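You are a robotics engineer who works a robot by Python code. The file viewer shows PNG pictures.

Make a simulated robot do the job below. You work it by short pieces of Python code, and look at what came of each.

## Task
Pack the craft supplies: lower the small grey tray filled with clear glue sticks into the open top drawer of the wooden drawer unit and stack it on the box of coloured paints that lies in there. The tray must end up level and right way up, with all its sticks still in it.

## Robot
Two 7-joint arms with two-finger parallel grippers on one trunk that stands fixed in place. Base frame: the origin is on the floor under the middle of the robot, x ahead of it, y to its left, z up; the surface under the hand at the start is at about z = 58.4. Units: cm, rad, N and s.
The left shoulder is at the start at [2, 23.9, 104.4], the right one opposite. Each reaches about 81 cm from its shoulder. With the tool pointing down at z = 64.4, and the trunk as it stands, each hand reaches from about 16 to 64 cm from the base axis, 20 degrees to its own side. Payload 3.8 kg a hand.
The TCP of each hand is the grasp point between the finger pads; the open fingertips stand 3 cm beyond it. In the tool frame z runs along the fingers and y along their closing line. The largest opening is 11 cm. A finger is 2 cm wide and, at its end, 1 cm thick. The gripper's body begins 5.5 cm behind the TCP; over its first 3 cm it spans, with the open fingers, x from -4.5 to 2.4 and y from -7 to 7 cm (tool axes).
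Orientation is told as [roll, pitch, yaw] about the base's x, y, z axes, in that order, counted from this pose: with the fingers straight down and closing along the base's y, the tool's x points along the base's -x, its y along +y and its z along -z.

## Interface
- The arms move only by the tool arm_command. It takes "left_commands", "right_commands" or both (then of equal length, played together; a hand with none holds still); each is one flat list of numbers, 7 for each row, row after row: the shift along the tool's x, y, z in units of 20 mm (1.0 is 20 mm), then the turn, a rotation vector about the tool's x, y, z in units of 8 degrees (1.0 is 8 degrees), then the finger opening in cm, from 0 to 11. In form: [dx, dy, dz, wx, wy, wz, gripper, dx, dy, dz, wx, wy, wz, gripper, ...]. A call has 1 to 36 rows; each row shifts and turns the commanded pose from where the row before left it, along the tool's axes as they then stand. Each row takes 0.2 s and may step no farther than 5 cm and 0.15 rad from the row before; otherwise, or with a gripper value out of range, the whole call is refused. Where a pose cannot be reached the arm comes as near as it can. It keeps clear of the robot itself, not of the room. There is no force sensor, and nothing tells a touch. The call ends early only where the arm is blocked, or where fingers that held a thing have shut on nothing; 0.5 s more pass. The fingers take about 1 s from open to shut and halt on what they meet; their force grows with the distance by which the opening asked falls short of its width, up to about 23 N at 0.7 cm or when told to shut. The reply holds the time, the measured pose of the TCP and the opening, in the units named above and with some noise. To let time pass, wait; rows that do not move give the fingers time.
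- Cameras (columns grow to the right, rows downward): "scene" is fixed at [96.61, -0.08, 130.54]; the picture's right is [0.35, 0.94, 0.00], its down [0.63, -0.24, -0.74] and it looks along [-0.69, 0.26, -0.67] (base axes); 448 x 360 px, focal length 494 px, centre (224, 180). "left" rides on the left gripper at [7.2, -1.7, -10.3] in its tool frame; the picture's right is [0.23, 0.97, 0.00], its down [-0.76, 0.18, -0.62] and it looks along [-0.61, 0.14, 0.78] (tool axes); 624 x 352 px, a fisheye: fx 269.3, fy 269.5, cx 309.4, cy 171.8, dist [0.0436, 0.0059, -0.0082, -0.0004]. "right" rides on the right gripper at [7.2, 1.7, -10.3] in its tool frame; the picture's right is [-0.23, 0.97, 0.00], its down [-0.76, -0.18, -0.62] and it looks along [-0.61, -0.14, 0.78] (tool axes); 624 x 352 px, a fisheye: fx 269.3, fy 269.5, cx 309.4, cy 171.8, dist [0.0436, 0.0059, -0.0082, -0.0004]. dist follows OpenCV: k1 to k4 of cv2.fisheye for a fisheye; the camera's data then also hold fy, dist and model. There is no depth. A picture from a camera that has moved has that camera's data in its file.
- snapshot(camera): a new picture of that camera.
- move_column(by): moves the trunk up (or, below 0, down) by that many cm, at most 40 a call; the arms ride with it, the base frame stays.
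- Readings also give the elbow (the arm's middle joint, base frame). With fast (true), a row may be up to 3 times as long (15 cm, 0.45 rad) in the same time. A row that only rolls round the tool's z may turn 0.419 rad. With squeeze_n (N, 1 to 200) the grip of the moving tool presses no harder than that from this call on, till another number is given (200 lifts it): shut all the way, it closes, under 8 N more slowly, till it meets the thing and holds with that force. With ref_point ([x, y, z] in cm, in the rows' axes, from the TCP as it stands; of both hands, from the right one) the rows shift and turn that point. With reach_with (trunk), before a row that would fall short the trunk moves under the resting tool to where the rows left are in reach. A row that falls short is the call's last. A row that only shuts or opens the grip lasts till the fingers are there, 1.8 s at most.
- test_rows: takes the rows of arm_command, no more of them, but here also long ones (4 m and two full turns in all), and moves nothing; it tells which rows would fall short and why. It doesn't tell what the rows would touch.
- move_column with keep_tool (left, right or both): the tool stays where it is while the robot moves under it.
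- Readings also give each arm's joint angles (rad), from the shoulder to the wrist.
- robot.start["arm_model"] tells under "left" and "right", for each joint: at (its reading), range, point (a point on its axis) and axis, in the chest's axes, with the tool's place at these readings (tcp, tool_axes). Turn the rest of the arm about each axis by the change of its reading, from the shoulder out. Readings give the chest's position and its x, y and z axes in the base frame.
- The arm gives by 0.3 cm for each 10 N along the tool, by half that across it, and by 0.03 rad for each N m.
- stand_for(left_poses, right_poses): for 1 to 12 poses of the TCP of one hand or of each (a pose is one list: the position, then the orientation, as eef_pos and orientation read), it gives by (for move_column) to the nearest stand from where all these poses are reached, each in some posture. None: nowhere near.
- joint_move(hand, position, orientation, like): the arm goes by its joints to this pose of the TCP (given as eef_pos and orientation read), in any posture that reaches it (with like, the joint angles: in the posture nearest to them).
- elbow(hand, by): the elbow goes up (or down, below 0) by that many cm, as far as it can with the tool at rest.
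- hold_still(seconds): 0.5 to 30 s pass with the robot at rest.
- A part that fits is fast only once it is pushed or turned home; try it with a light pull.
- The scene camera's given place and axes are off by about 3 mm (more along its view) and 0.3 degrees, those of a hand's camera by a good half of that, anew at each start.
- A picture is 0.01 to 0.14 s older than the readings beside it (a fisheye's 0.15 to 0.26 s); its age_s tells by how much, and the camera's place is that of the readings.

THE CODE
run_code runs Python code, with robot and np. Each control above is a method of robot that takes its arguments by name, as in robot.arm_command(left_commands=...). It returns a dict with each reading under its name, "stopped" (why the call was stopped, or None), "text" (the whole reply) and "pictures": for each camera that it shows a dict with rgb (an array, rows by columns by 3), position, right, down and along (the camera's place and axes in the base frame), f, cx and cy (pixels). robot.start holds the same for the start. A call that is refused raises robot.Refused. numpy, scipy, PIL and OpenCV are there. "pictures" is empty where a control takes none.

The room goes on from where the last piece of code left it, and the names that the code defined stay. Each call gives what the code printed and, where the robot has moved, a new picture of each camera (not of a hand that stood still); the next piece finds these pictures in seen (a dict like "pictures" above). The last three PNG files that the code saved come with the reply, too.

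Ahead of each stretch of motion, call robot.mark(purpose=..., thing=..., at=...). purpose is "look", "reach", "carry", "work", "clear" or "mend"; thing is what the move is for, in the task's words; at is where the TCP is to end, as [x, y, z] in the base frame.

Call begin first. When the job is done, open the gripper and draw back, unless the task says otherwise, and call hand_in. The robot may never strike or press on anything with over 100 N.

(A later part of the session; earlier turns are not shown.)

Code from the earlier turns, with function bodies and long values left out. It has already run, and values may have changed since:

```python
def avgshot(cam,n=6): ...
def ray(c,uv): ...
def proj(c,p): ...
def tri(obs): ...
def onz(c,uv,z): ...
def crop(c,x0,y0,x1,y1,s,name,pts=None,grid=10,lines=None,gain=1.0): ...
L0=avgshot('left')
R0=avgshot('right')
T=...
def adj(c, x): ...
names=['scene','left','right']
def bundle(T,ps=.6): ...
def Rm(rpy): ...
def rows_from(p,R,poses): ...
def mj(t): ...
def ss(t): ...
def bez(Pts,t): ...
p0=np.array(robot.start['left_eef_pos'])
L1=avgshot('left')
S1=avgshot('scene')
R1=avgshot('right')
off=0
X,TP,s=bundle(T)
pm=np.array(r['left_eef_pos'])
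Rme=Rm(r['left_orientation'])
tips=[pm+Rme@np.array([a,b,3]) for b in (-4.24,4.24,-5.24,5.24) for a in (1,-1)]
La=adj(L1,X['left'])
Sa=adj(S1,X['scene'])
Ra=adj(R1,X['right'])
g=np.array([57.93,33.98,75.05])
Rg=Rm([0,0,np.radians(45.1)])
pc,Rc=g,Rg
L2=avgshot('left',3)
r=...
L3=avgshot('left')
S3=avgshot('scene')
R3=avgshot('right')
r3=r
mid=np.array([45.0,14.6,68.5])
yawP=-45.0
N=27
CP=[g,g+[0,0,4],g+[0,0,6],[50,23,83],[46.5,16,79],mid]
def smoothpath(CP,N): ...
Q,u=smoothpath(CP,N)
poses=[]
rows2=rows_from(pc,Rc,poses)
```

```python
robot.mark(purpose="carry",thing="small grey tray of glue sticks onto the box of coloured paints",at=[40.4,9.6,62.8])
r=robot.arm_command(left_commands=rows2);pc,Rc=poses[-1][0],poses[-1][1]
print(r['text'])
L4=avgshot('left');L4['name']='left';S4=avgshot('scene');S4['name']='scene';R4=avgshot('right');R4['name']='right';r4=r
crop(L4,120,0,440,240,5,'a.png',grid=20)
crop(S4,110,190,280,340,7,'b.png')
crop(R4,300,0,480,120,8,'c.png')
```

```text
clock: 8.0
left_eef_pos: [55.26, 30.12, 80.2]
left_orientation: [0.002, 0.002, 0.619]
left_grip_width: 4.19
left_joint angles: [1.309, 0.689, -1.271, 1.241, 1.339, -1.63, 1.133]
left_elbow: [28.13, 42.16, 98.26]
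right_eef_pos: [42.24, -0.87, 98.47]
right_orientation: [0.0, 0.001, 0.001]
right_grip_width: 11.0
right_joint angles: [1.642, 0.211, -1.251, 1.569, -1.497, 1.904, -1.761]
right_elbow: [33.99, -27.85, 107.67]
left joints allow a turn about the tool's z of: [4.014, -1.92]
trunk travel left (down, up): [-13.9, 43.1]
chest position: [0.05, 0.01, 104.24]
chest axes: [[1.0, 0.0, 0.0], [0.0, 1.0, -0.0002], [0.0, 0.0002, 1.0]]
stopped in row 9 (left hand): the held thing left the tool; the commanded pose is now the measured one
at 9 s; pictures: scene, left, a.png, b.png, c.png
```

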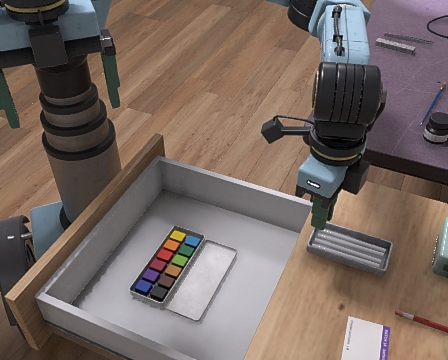

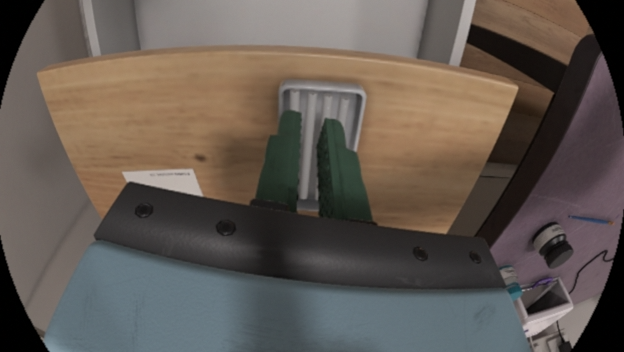

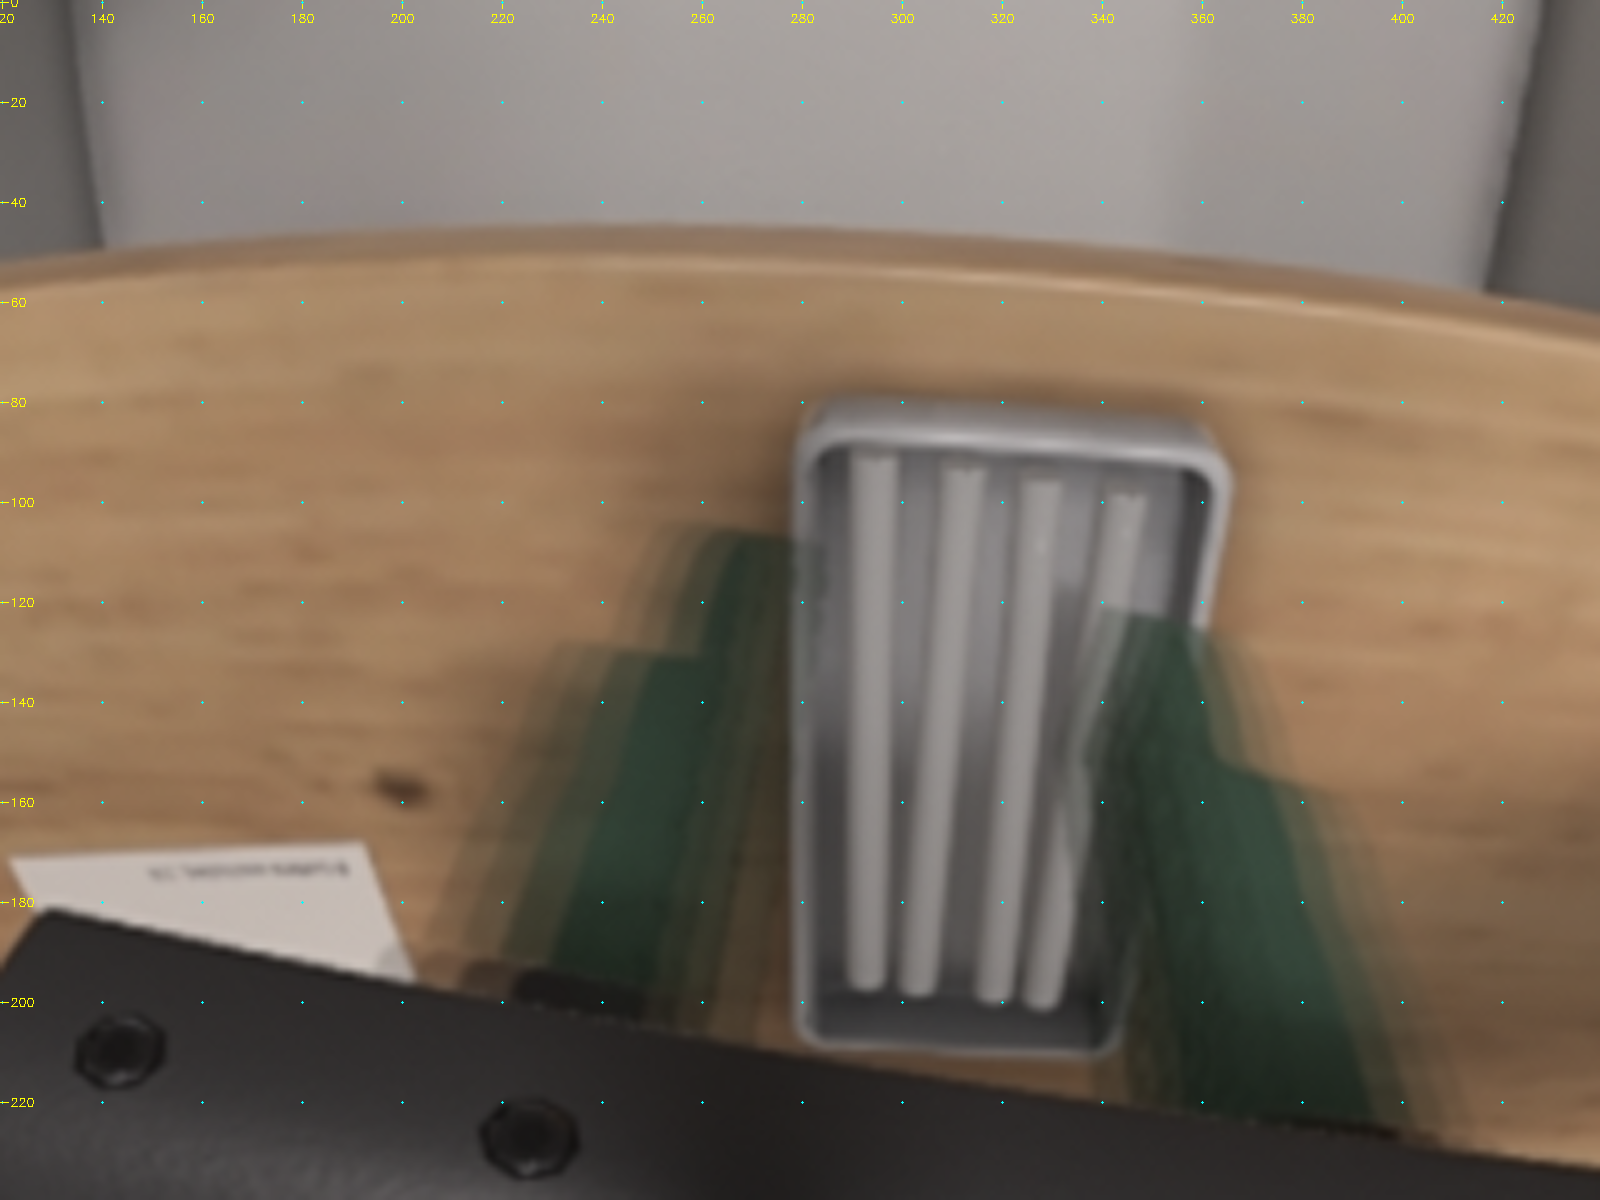

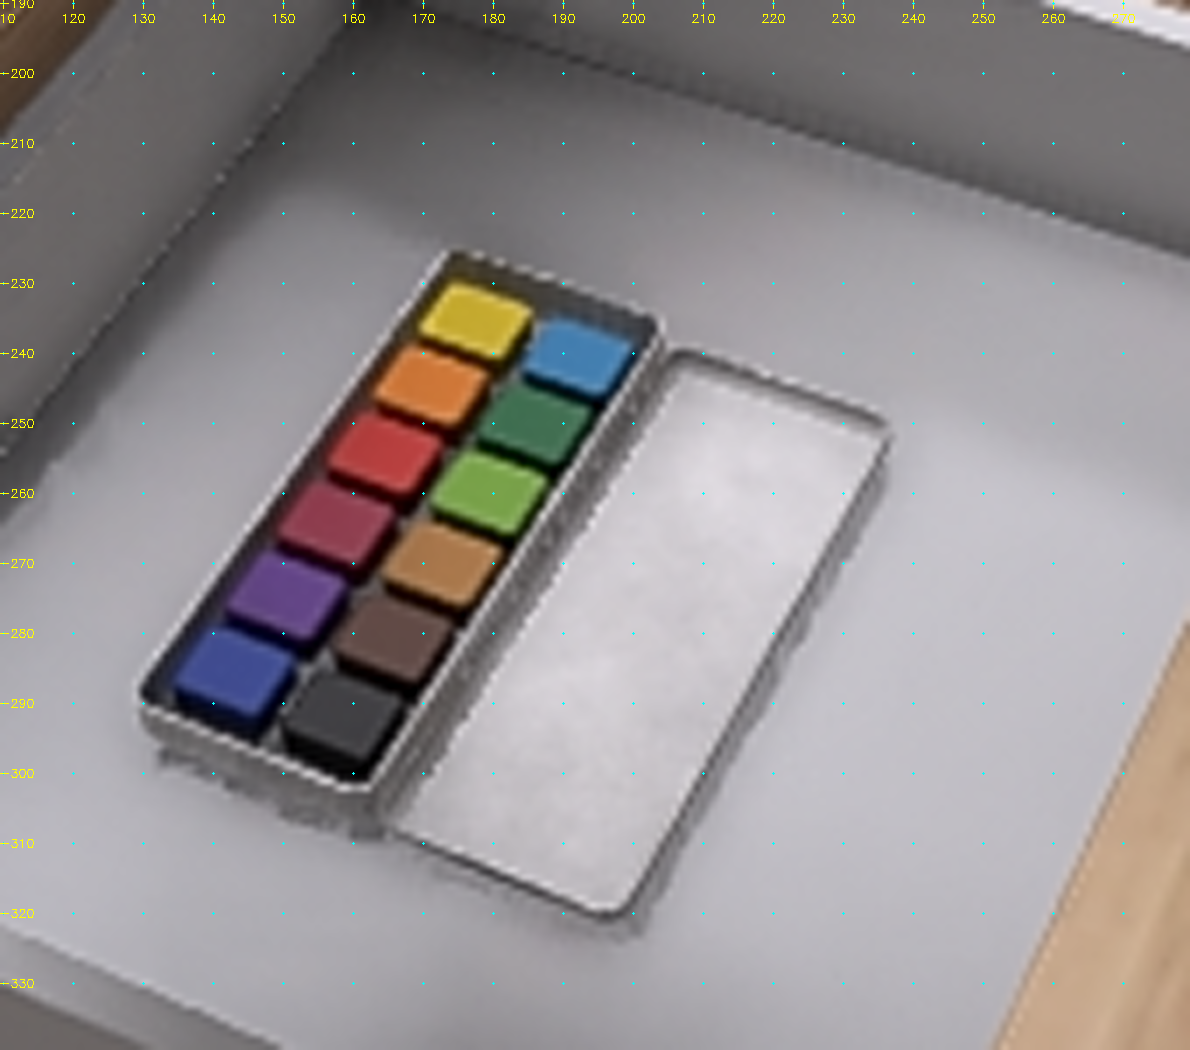

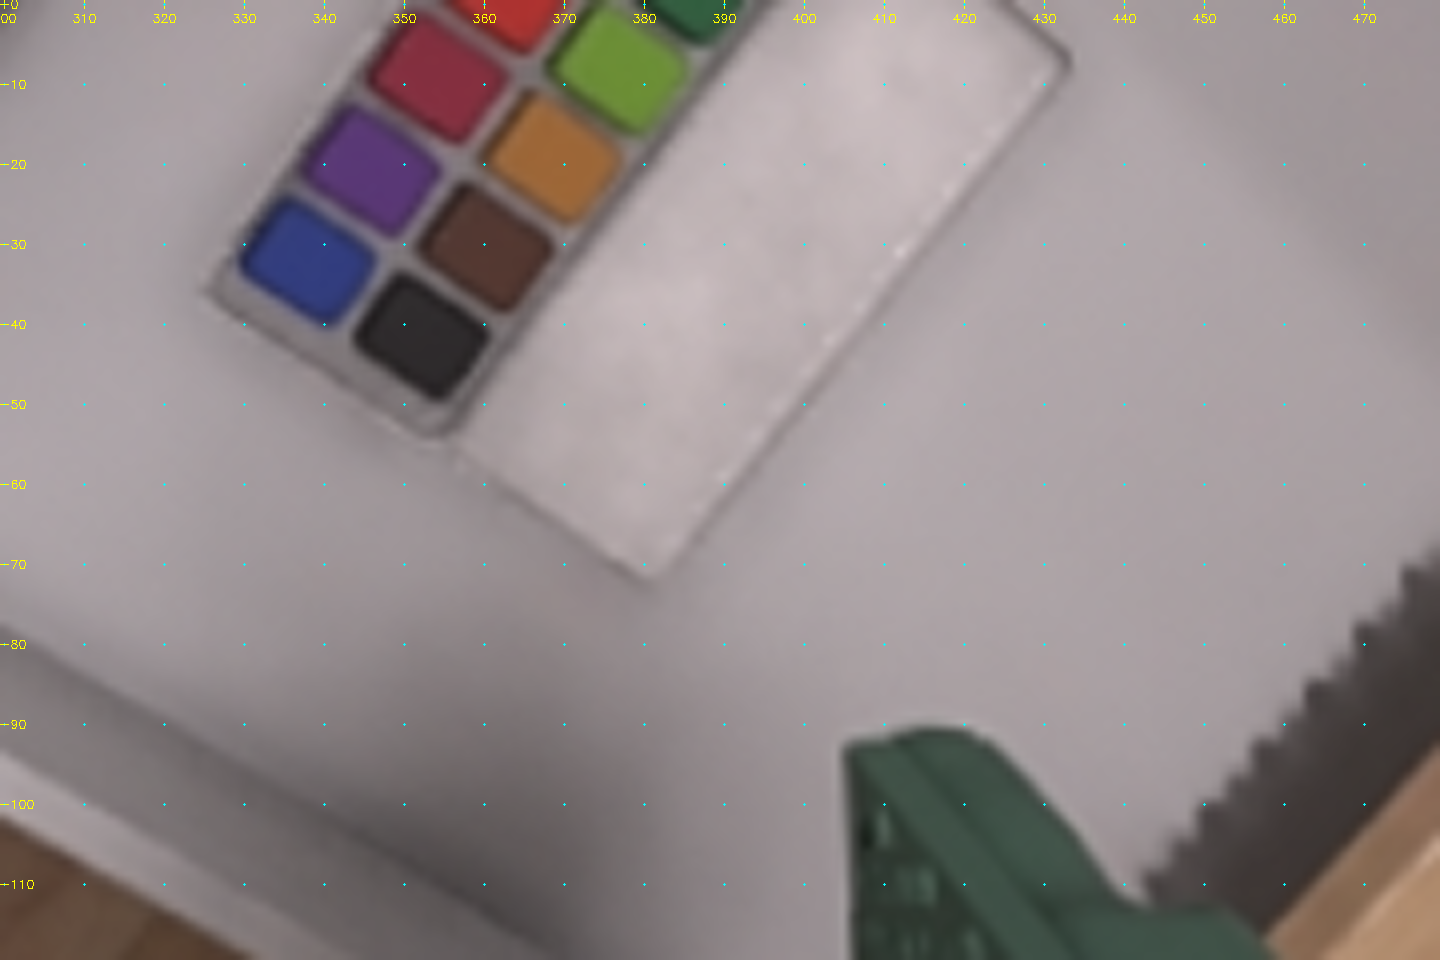

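```python
import time
time.sleep(1.5)
L5=avgshot('left');L5['name']='left';S5=avgshot('scene');S5['name']='scene';R5=avgshot('right');R5['name']='right'
crop(adj(L5,X['left']),240,50,420,230,6,'a.png',grid=10,pts=[TP[k] for k in 'ABCD']+[TP['knot']])
crop(adj(S5,X['scene']),295,205,405,290,11,'b.png',pts=[TP[k] for k in 'ABCD'])
crop(L2,160,0,480,240,5,'c.png',grid=20)
```

```text
at 9 s; pictures: a.png, b.png, c.png
```

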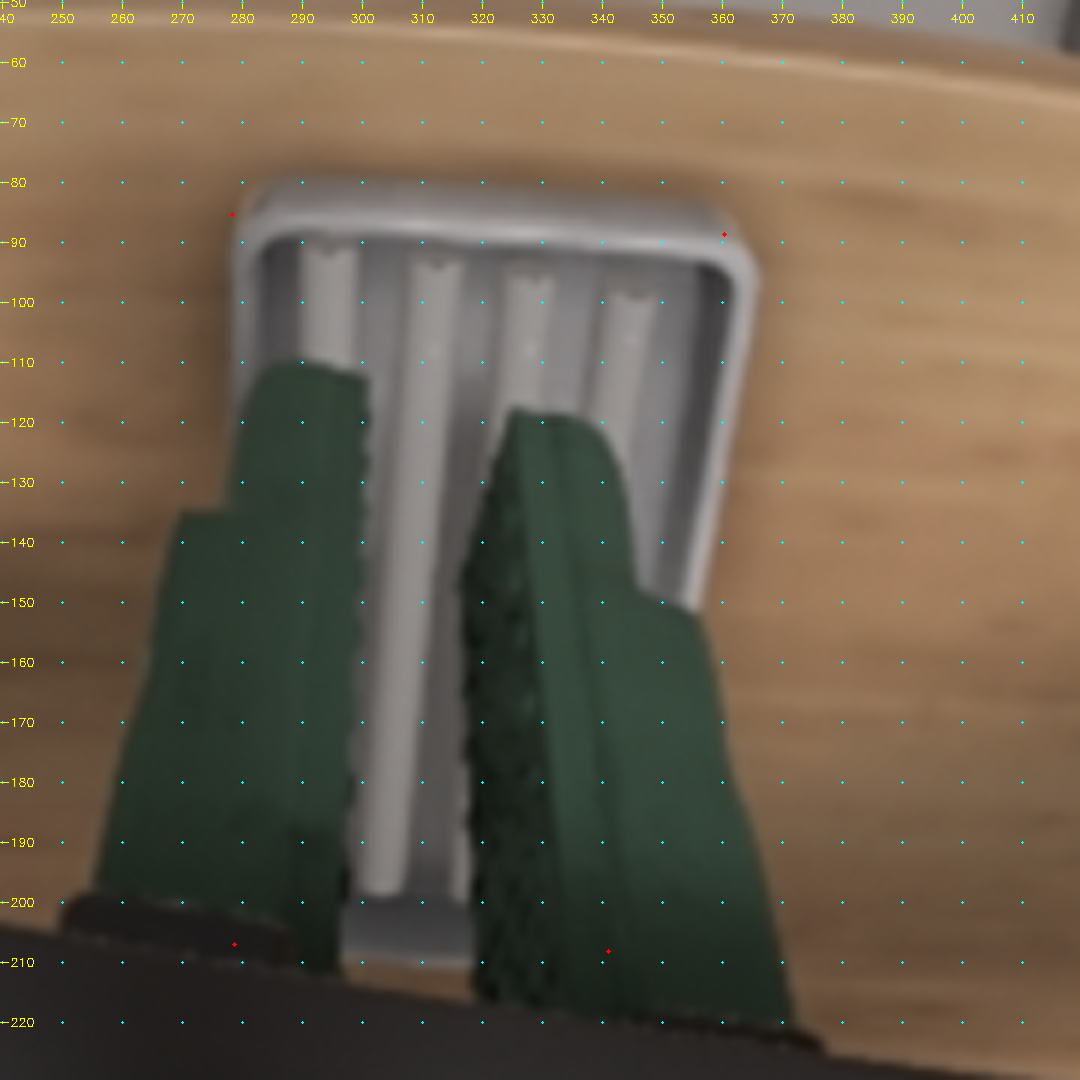

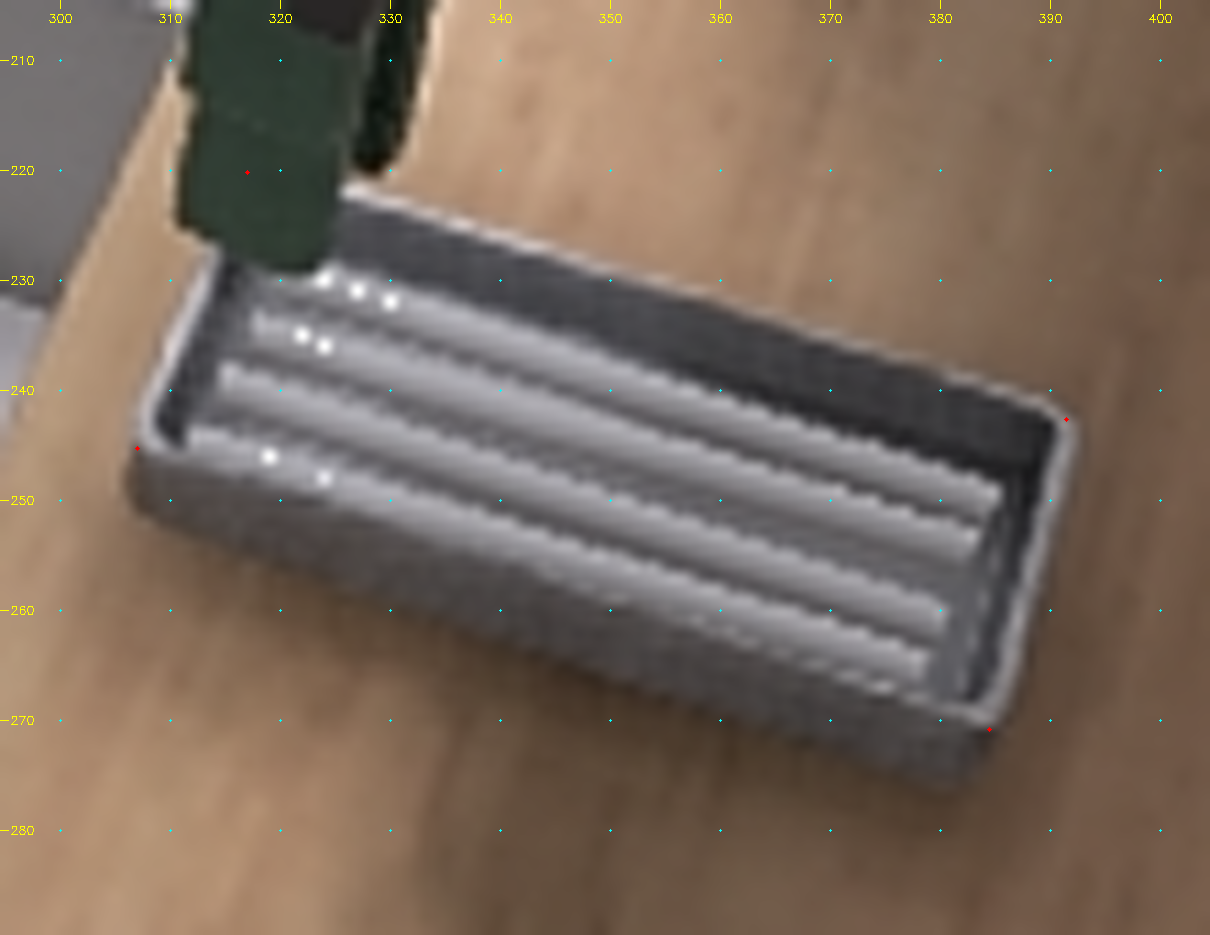

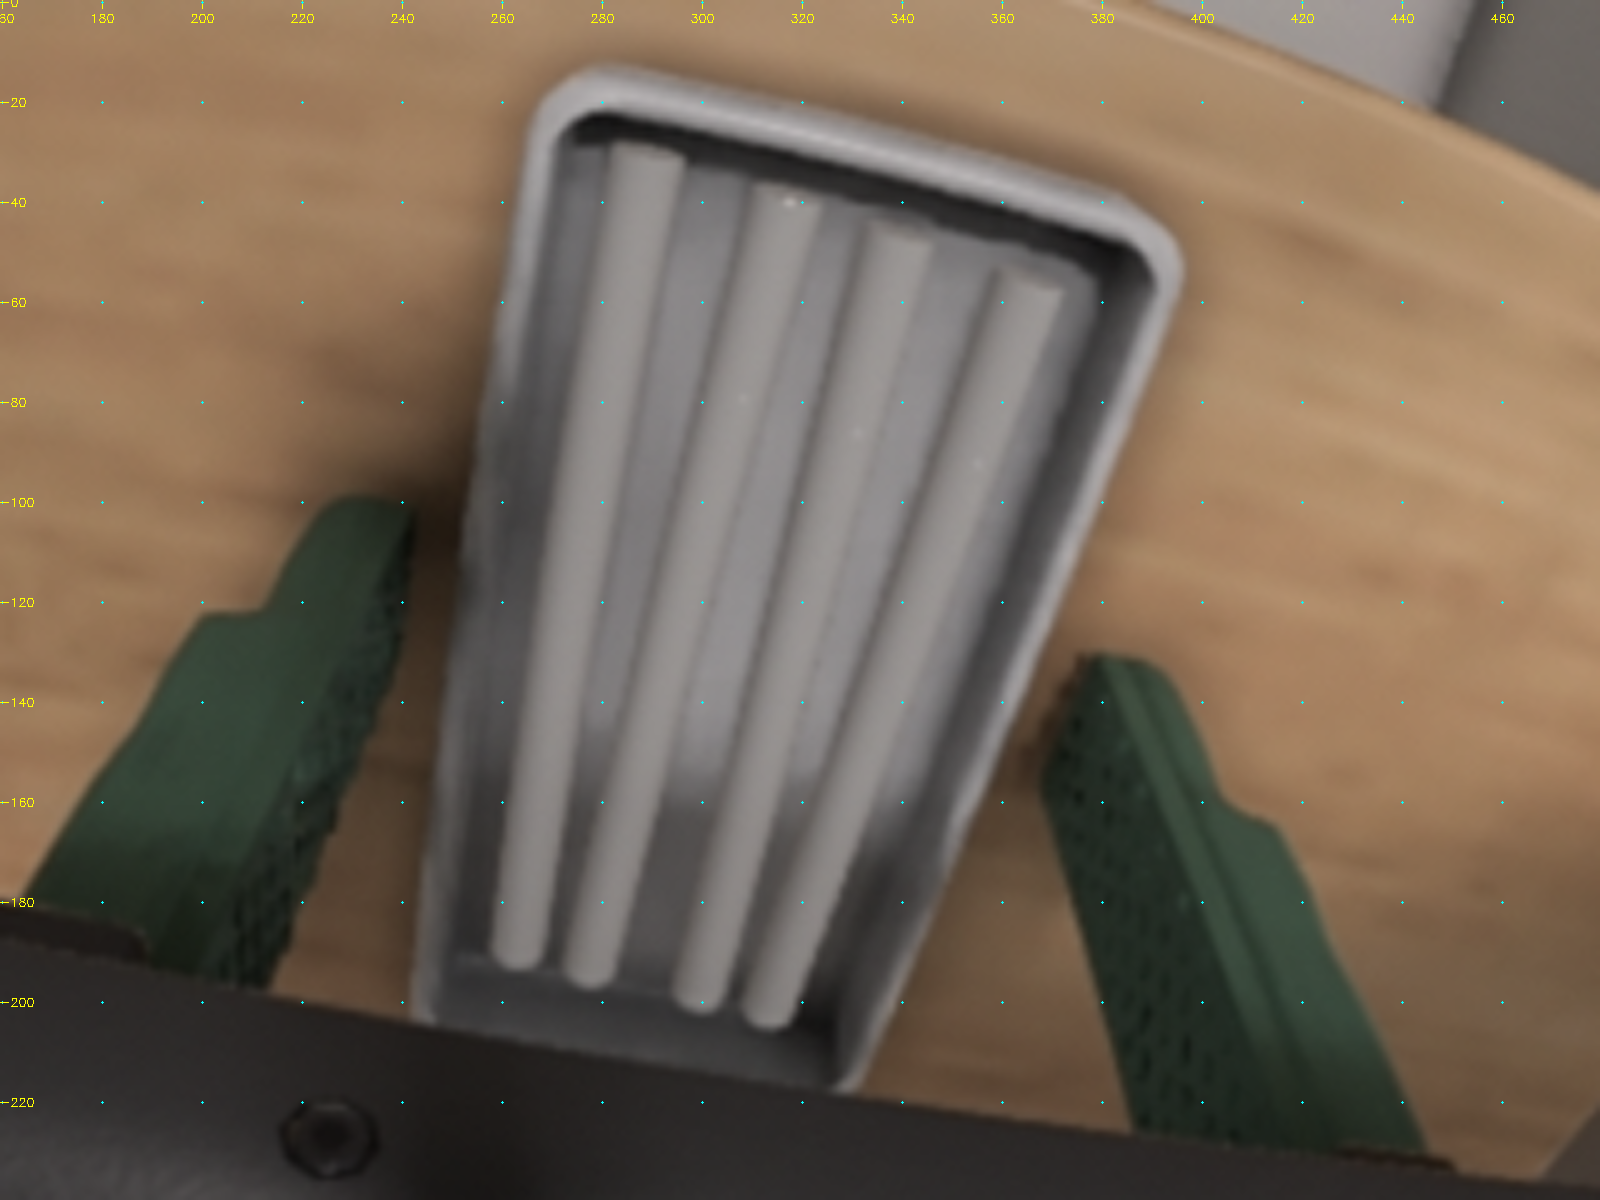

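```python
def rrect(c,yaw,L,W,rad,z,n=5):
    pts=[]
    for (sx,sy,a0) in [(1,1,0),(-1,1,90),(-1,-1,180),(1,-1,270)]:
        for a in np.radians(np.linspace(a0,a0+90,n)):
            pts.append([sx*(L/2-rad)+rad*np.cos(a),sy*(W/2-rad)+rad*np.sin(a)])
    pts=np.array(pts+[pts[0]]);y=np.radians(yaw);M=np.array([[np.cos(y),-np.sin(y)],[np.sin(y),np.cos(y)]])
    return np.c_[pts@M.T+np.array(c[:2]),np.full(len(pts),z)]
T['knot'].append((L5,(199.8,157.5)));T['topcorner2'].append((L5,(192.3,168)))
X,TP,s=bundle(T);print(s.cost,{k:TP[k] for k in ['A','B','C','D','knot','topcorner2','corner','blue','bx1','bx2']})
La=adj(L5,X['left'])
cs=[onz(La,uv,73.25) for uv in [(280.3,87.3),(364,92),(342.5,209.8),(280.7,207.5)]];print(cs,np.mean(cs,0))
print('bottom edge',[onz(La,uv,71.55) for uv in [(290,79),(320,80.5),(352,83.5)]])
pm=np.array(r3['left_eef_pos']);Rme=Rm(r3['left_orientation'])
fl=[]
for sg in (-1,1):
    fl.append(([pm+Rme@np.array([a,sg*b,3]) for a,b in [(1,3),(1,4),(-1,4),(-1,3),(1,3)]],(255,0,0)))
    fl.append(([pm+Rme@np.array([1,sg*3,z]) for z in (3,-1)],(255,0,0)))
tl=[(rrect([57.97,34.15],45.1,11.8,6,.6,73.25),(0,255,0)),(rrect([57.97,34.15],45.1,11.8,6,.6,71.55),(0,128,255))]
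crop(adj(R3,X['right']),485,65,565,150,13,'a.png',lines=fl+tl,grid=0,gain=1.4)
crop(adj(S3,X['scene']),295,205,405,290,11,'b.png',lines=fl+tl,grid=0,gain=1.3)
c5=np.mean(cs,0)
crop(La,240,50,420,230,6,'c.png',grid=0,lines=[(rrect(c5,45.1,11.8,6,.6,73.25),(0,255,0)),(rrect(c5,45.1,11.8,6,.6,71.55),(0,128,255))])
```

```text
20.031931747055594 {'A': array([51.88, 31.86, 73.24]), 'B': array([59.94, 40.13, 73.27]), 'C': array([64.08, 36.09, 73.34]), 'D': array([55.89, 28.  , 73.24]), 'knot': array([66.23, 28.02, 71.77]), 'topcorner2': array([67.86, 28.2 , 71.73]), 'corner': array([40.43, 40.71, 71.38]), 'blue': array([43.88,  3.97, 59.21]), 'bx1': array([44.09,  1.52, 59.43]), 'bx2': array([48.53,  6.12, 59.26])}
[array([55.89, 28.19, 73.25]), array([51.82, 32.21, 73.25]), array([59.98, 40.42, 73.25]), array([64.05, 36.32, 73.25])] [57.93 34.29 73.25]
bottom edge [array([55.47, 28.56, 71.55]), array([53.92, 30.11, 71.55]), array([52.27, 31.83, 71.55])]
at 9 s; pictures: a.png, b.png, c.png
```

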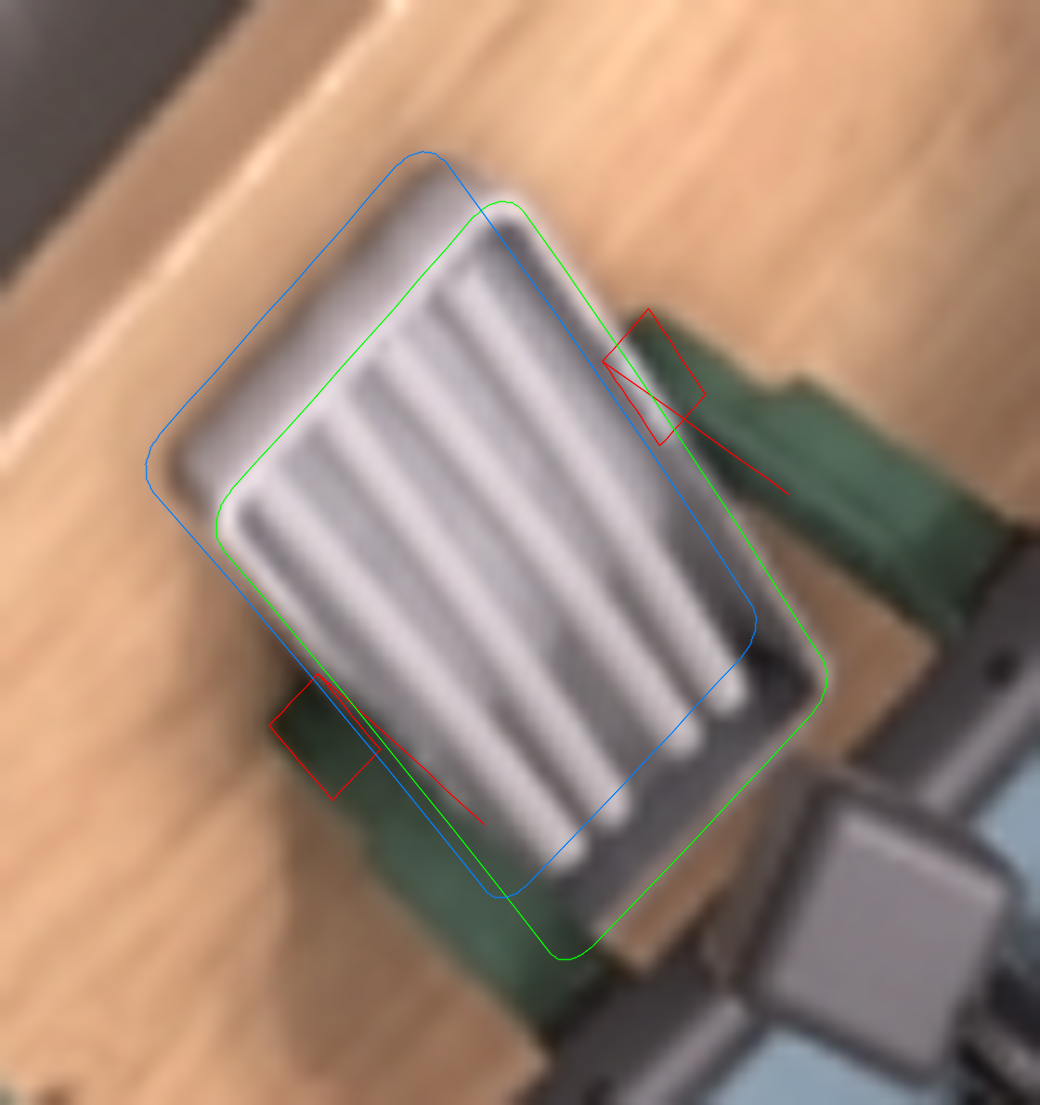

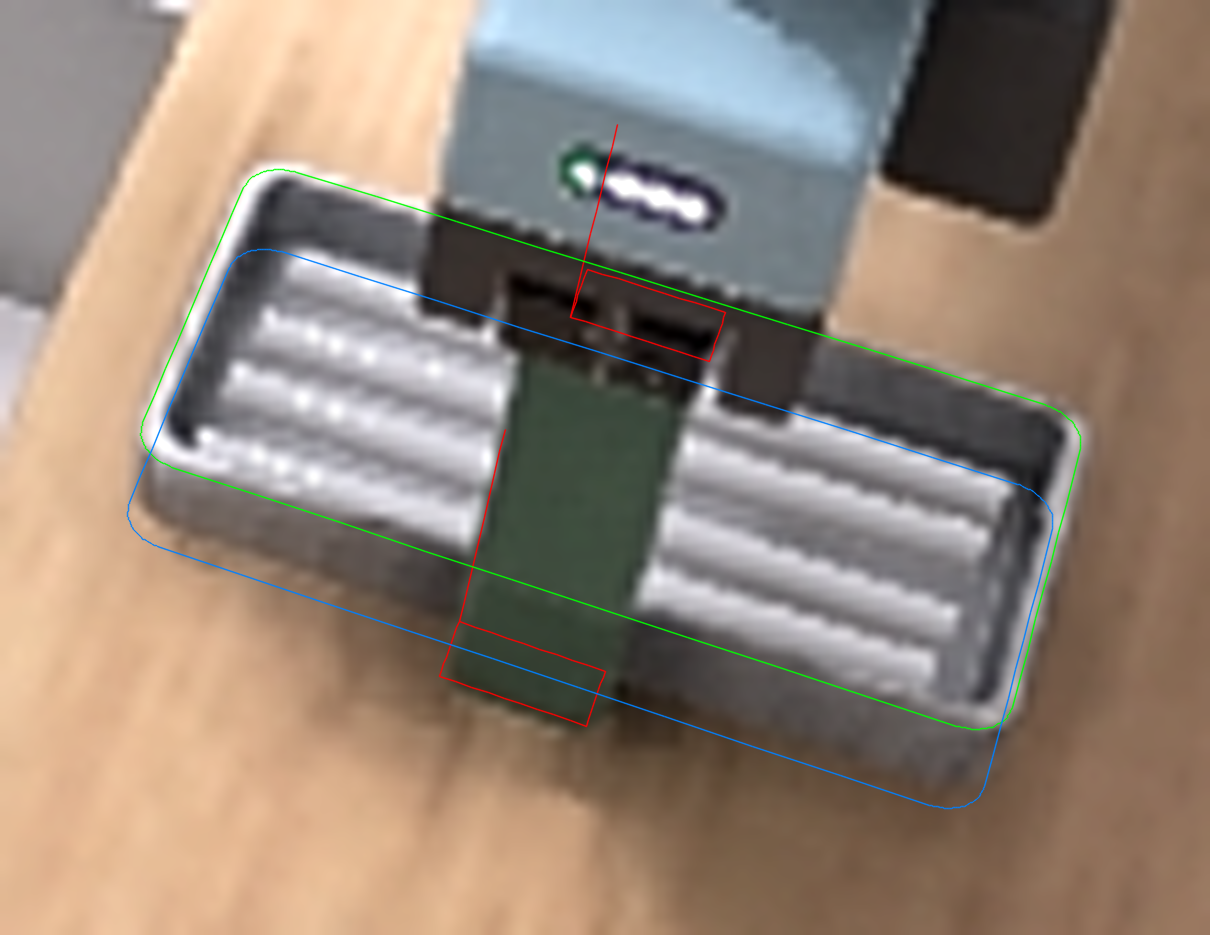

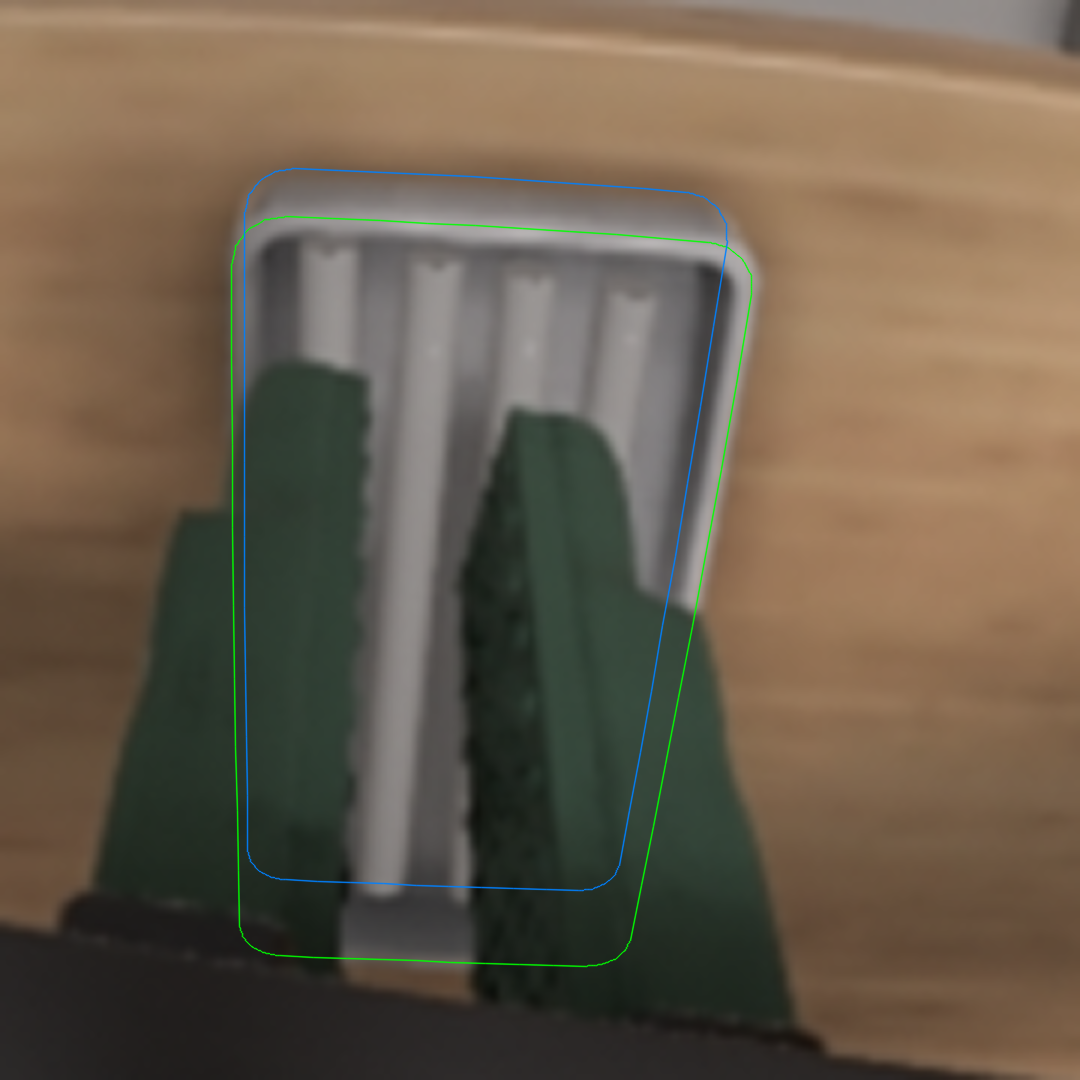

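```python
pc=np.array(r4['left_eef_pos']);Rc=Rm(r4['left_orientation']);y0=np.degrees(r4['left_orientation'][2])
g=np.array([57.9,34.12,75.02])
N=13
poses=[]
for i in range(1,N+1):
    t=i/N
    q=np.r_[pc[:2]+(g[:2]-pc[:2])*ss(i/7),pc[2]+(g[2]-pc[2])*ss((i-3)/(N-3))]
    poses.append((q,Rm([0,0,np.radians(y0+(45.1-y0)*ss(i/7))]),8.0))
robot.mark(purpose="mend",thing="small grey tray of glue sticks",at=g.tolist())
r=robot.arm_command(left_commands=rows_from(pc,Rc,poses),squeeze_n=200);pc,Rc=poses[-1][0],poses[-1][1]
print(r['text'][:160],r['stopped'])
L6=avgshot('left',3);L6['name']='left'
crop(L6,160,0,480,240,5,'a.png',grid=20)
```

```text
clock: 12.1
left_eef_pos: [58.02, 34.04, 75.08]
left_orientation: [0.002, -0.003, 0.785]
left_grip_width: 7.96
left_joint angles: [1.251, 0.62, -1.258, 0.958, 1 None
at 12 s; pictures: scene, left, a.png
```

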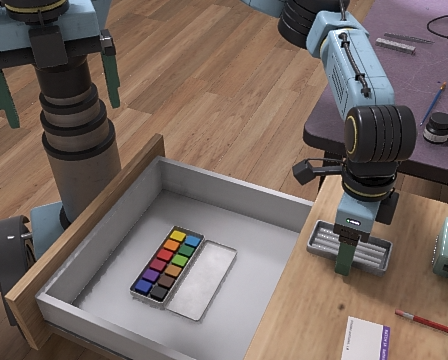

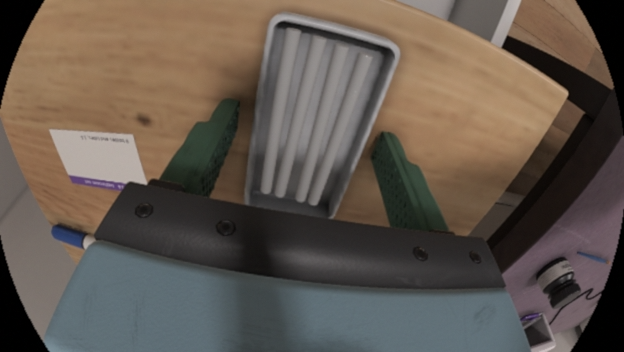

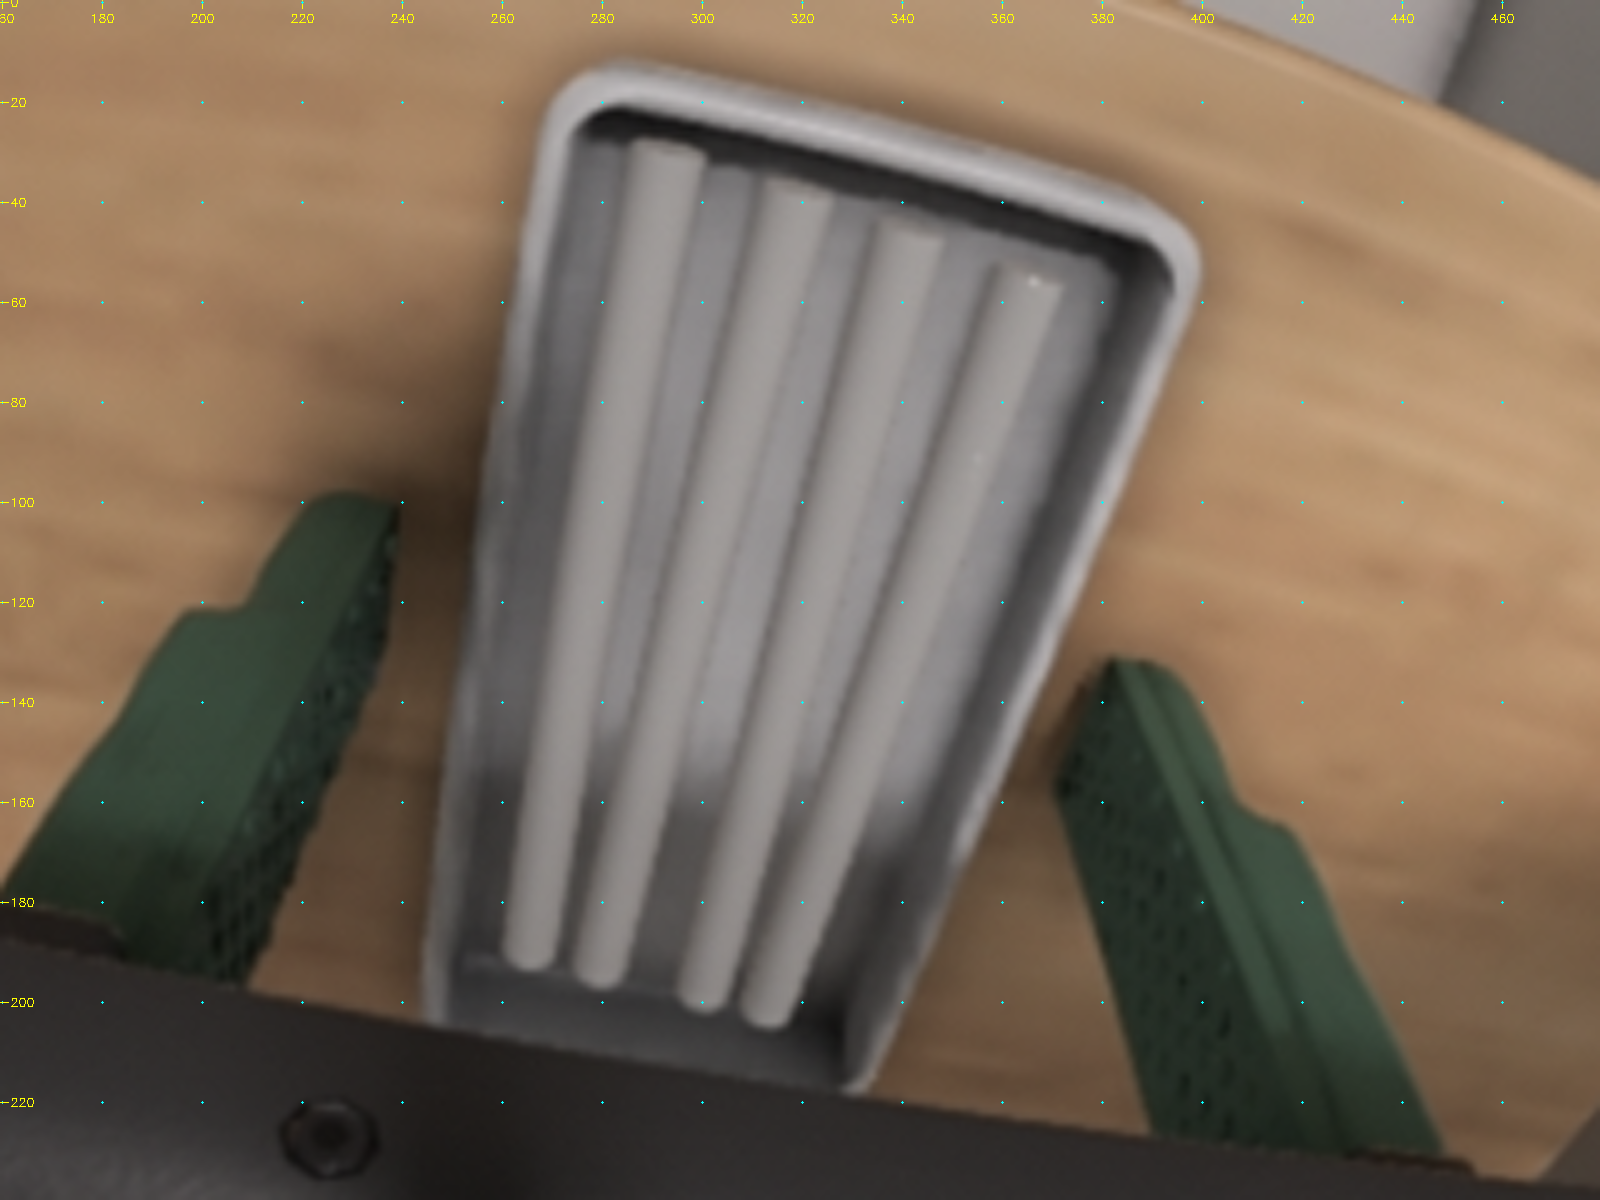

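```python
r=robot.arm_command(left_commands=[0,0,0,0,0,0,0]*2)
print(r['text'][:160],r['stopped']);r7=r
L7=avgshot('left',4);L7['name']='left';S7=avgshot('scene');R7=avgshot('right')
crop(L7,160,0,480,240,5,'a.png',grid=20)
crop(adj(S7,X['scene']),295,205,405,290,11,'b.png',pts=[TP[k] for k in 'ABCD'])
```

```text
clock: 13.3
left_eef_pos: [57.97, 34.04, 75.08]
left_orientation: [0.0, -0.003, 0.785]
left_grip_width: 5.93
left_joint angles: [1.25, 0.621, -1.258, 0.963, 1.2 None
at 13 s; pictures: scene, left, a.png, b.png
```

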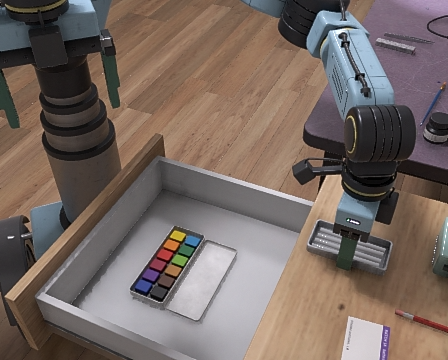

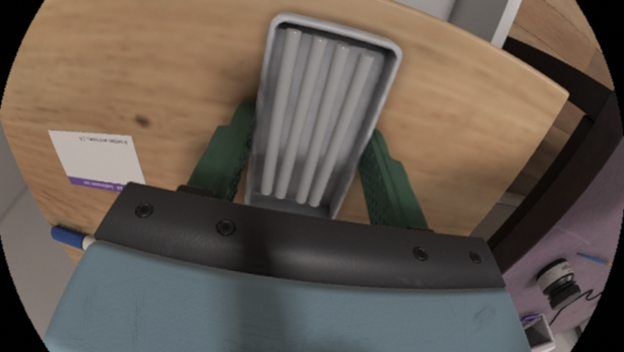

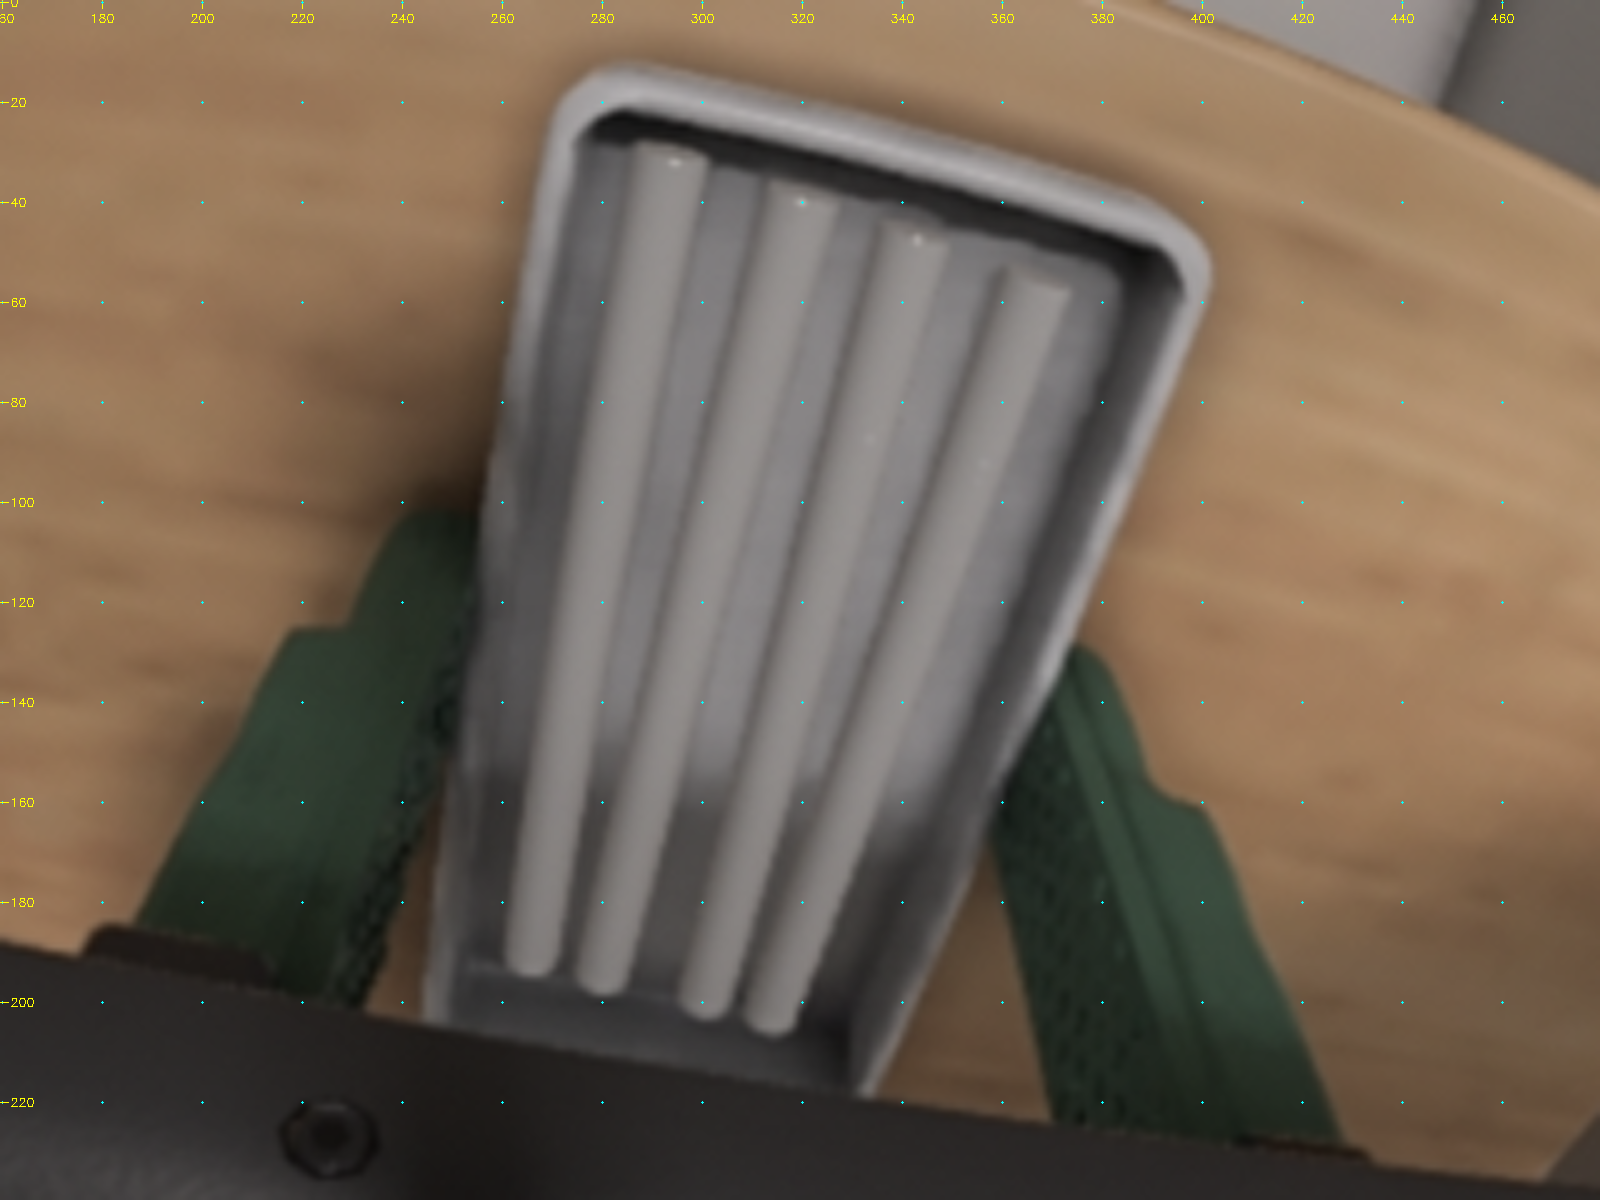

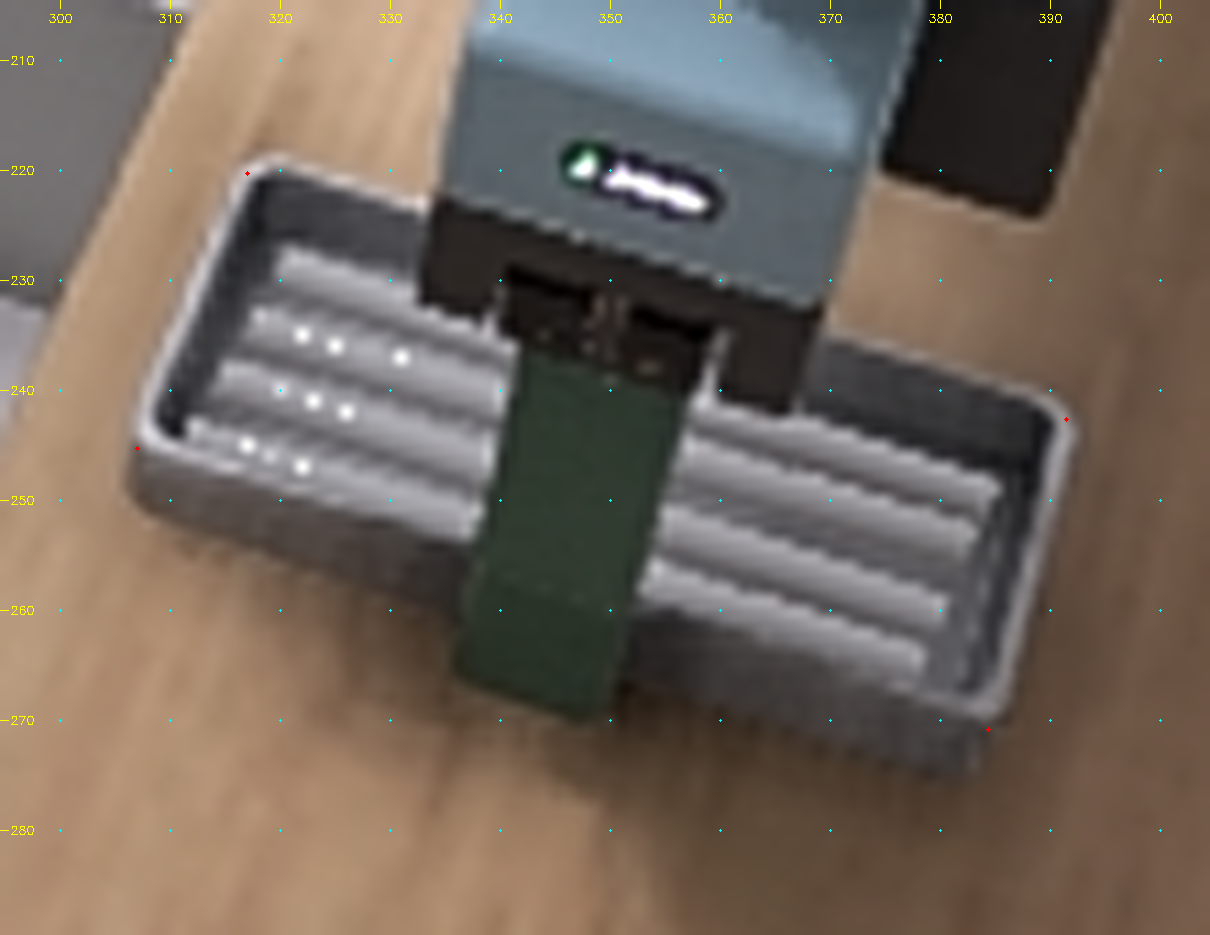

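```python
robot.mark(purpose="carry",thing="small grey tray of glue sticks onto the box of coloured paints",at=[40.4,9.6,62.7])
N=6
poses=[(pc+np.array([0,0,3.0])*ss(i/N),Rc,0) for i in range(1,N+1)]
r=robot.arm_command(left_commands=rows_from(pc,Rc,poses));pc,Rc=poses[-1][0],poses[-1][1]
print(r['text'][:160],r['stopped']);r8=r
L8=avgshot('left',4);L8['name']='left';S8=avgshot('scene');R8=avgshot('right')
crop(L8,160,0,480,240,5,'a.png',grid=20)
crop(adj(S8,X['scene']),295,190,405,290,11,'b.png')
crop(adj(R8,X['right']),485,65,585,165,11,'c.png')
```

```text
clock: 14.8
left_eef_pos: [57.9, 34.06, 77.89]
left_orientation: [0.0, -0.003, 0.785]
left_grip_width: 5.93
left_joint angles: [1.288, 0.639, -1.241, 1.004, 1.2 None
at 15 s; pictures: scene, left, a.png, b.png, c.png
```

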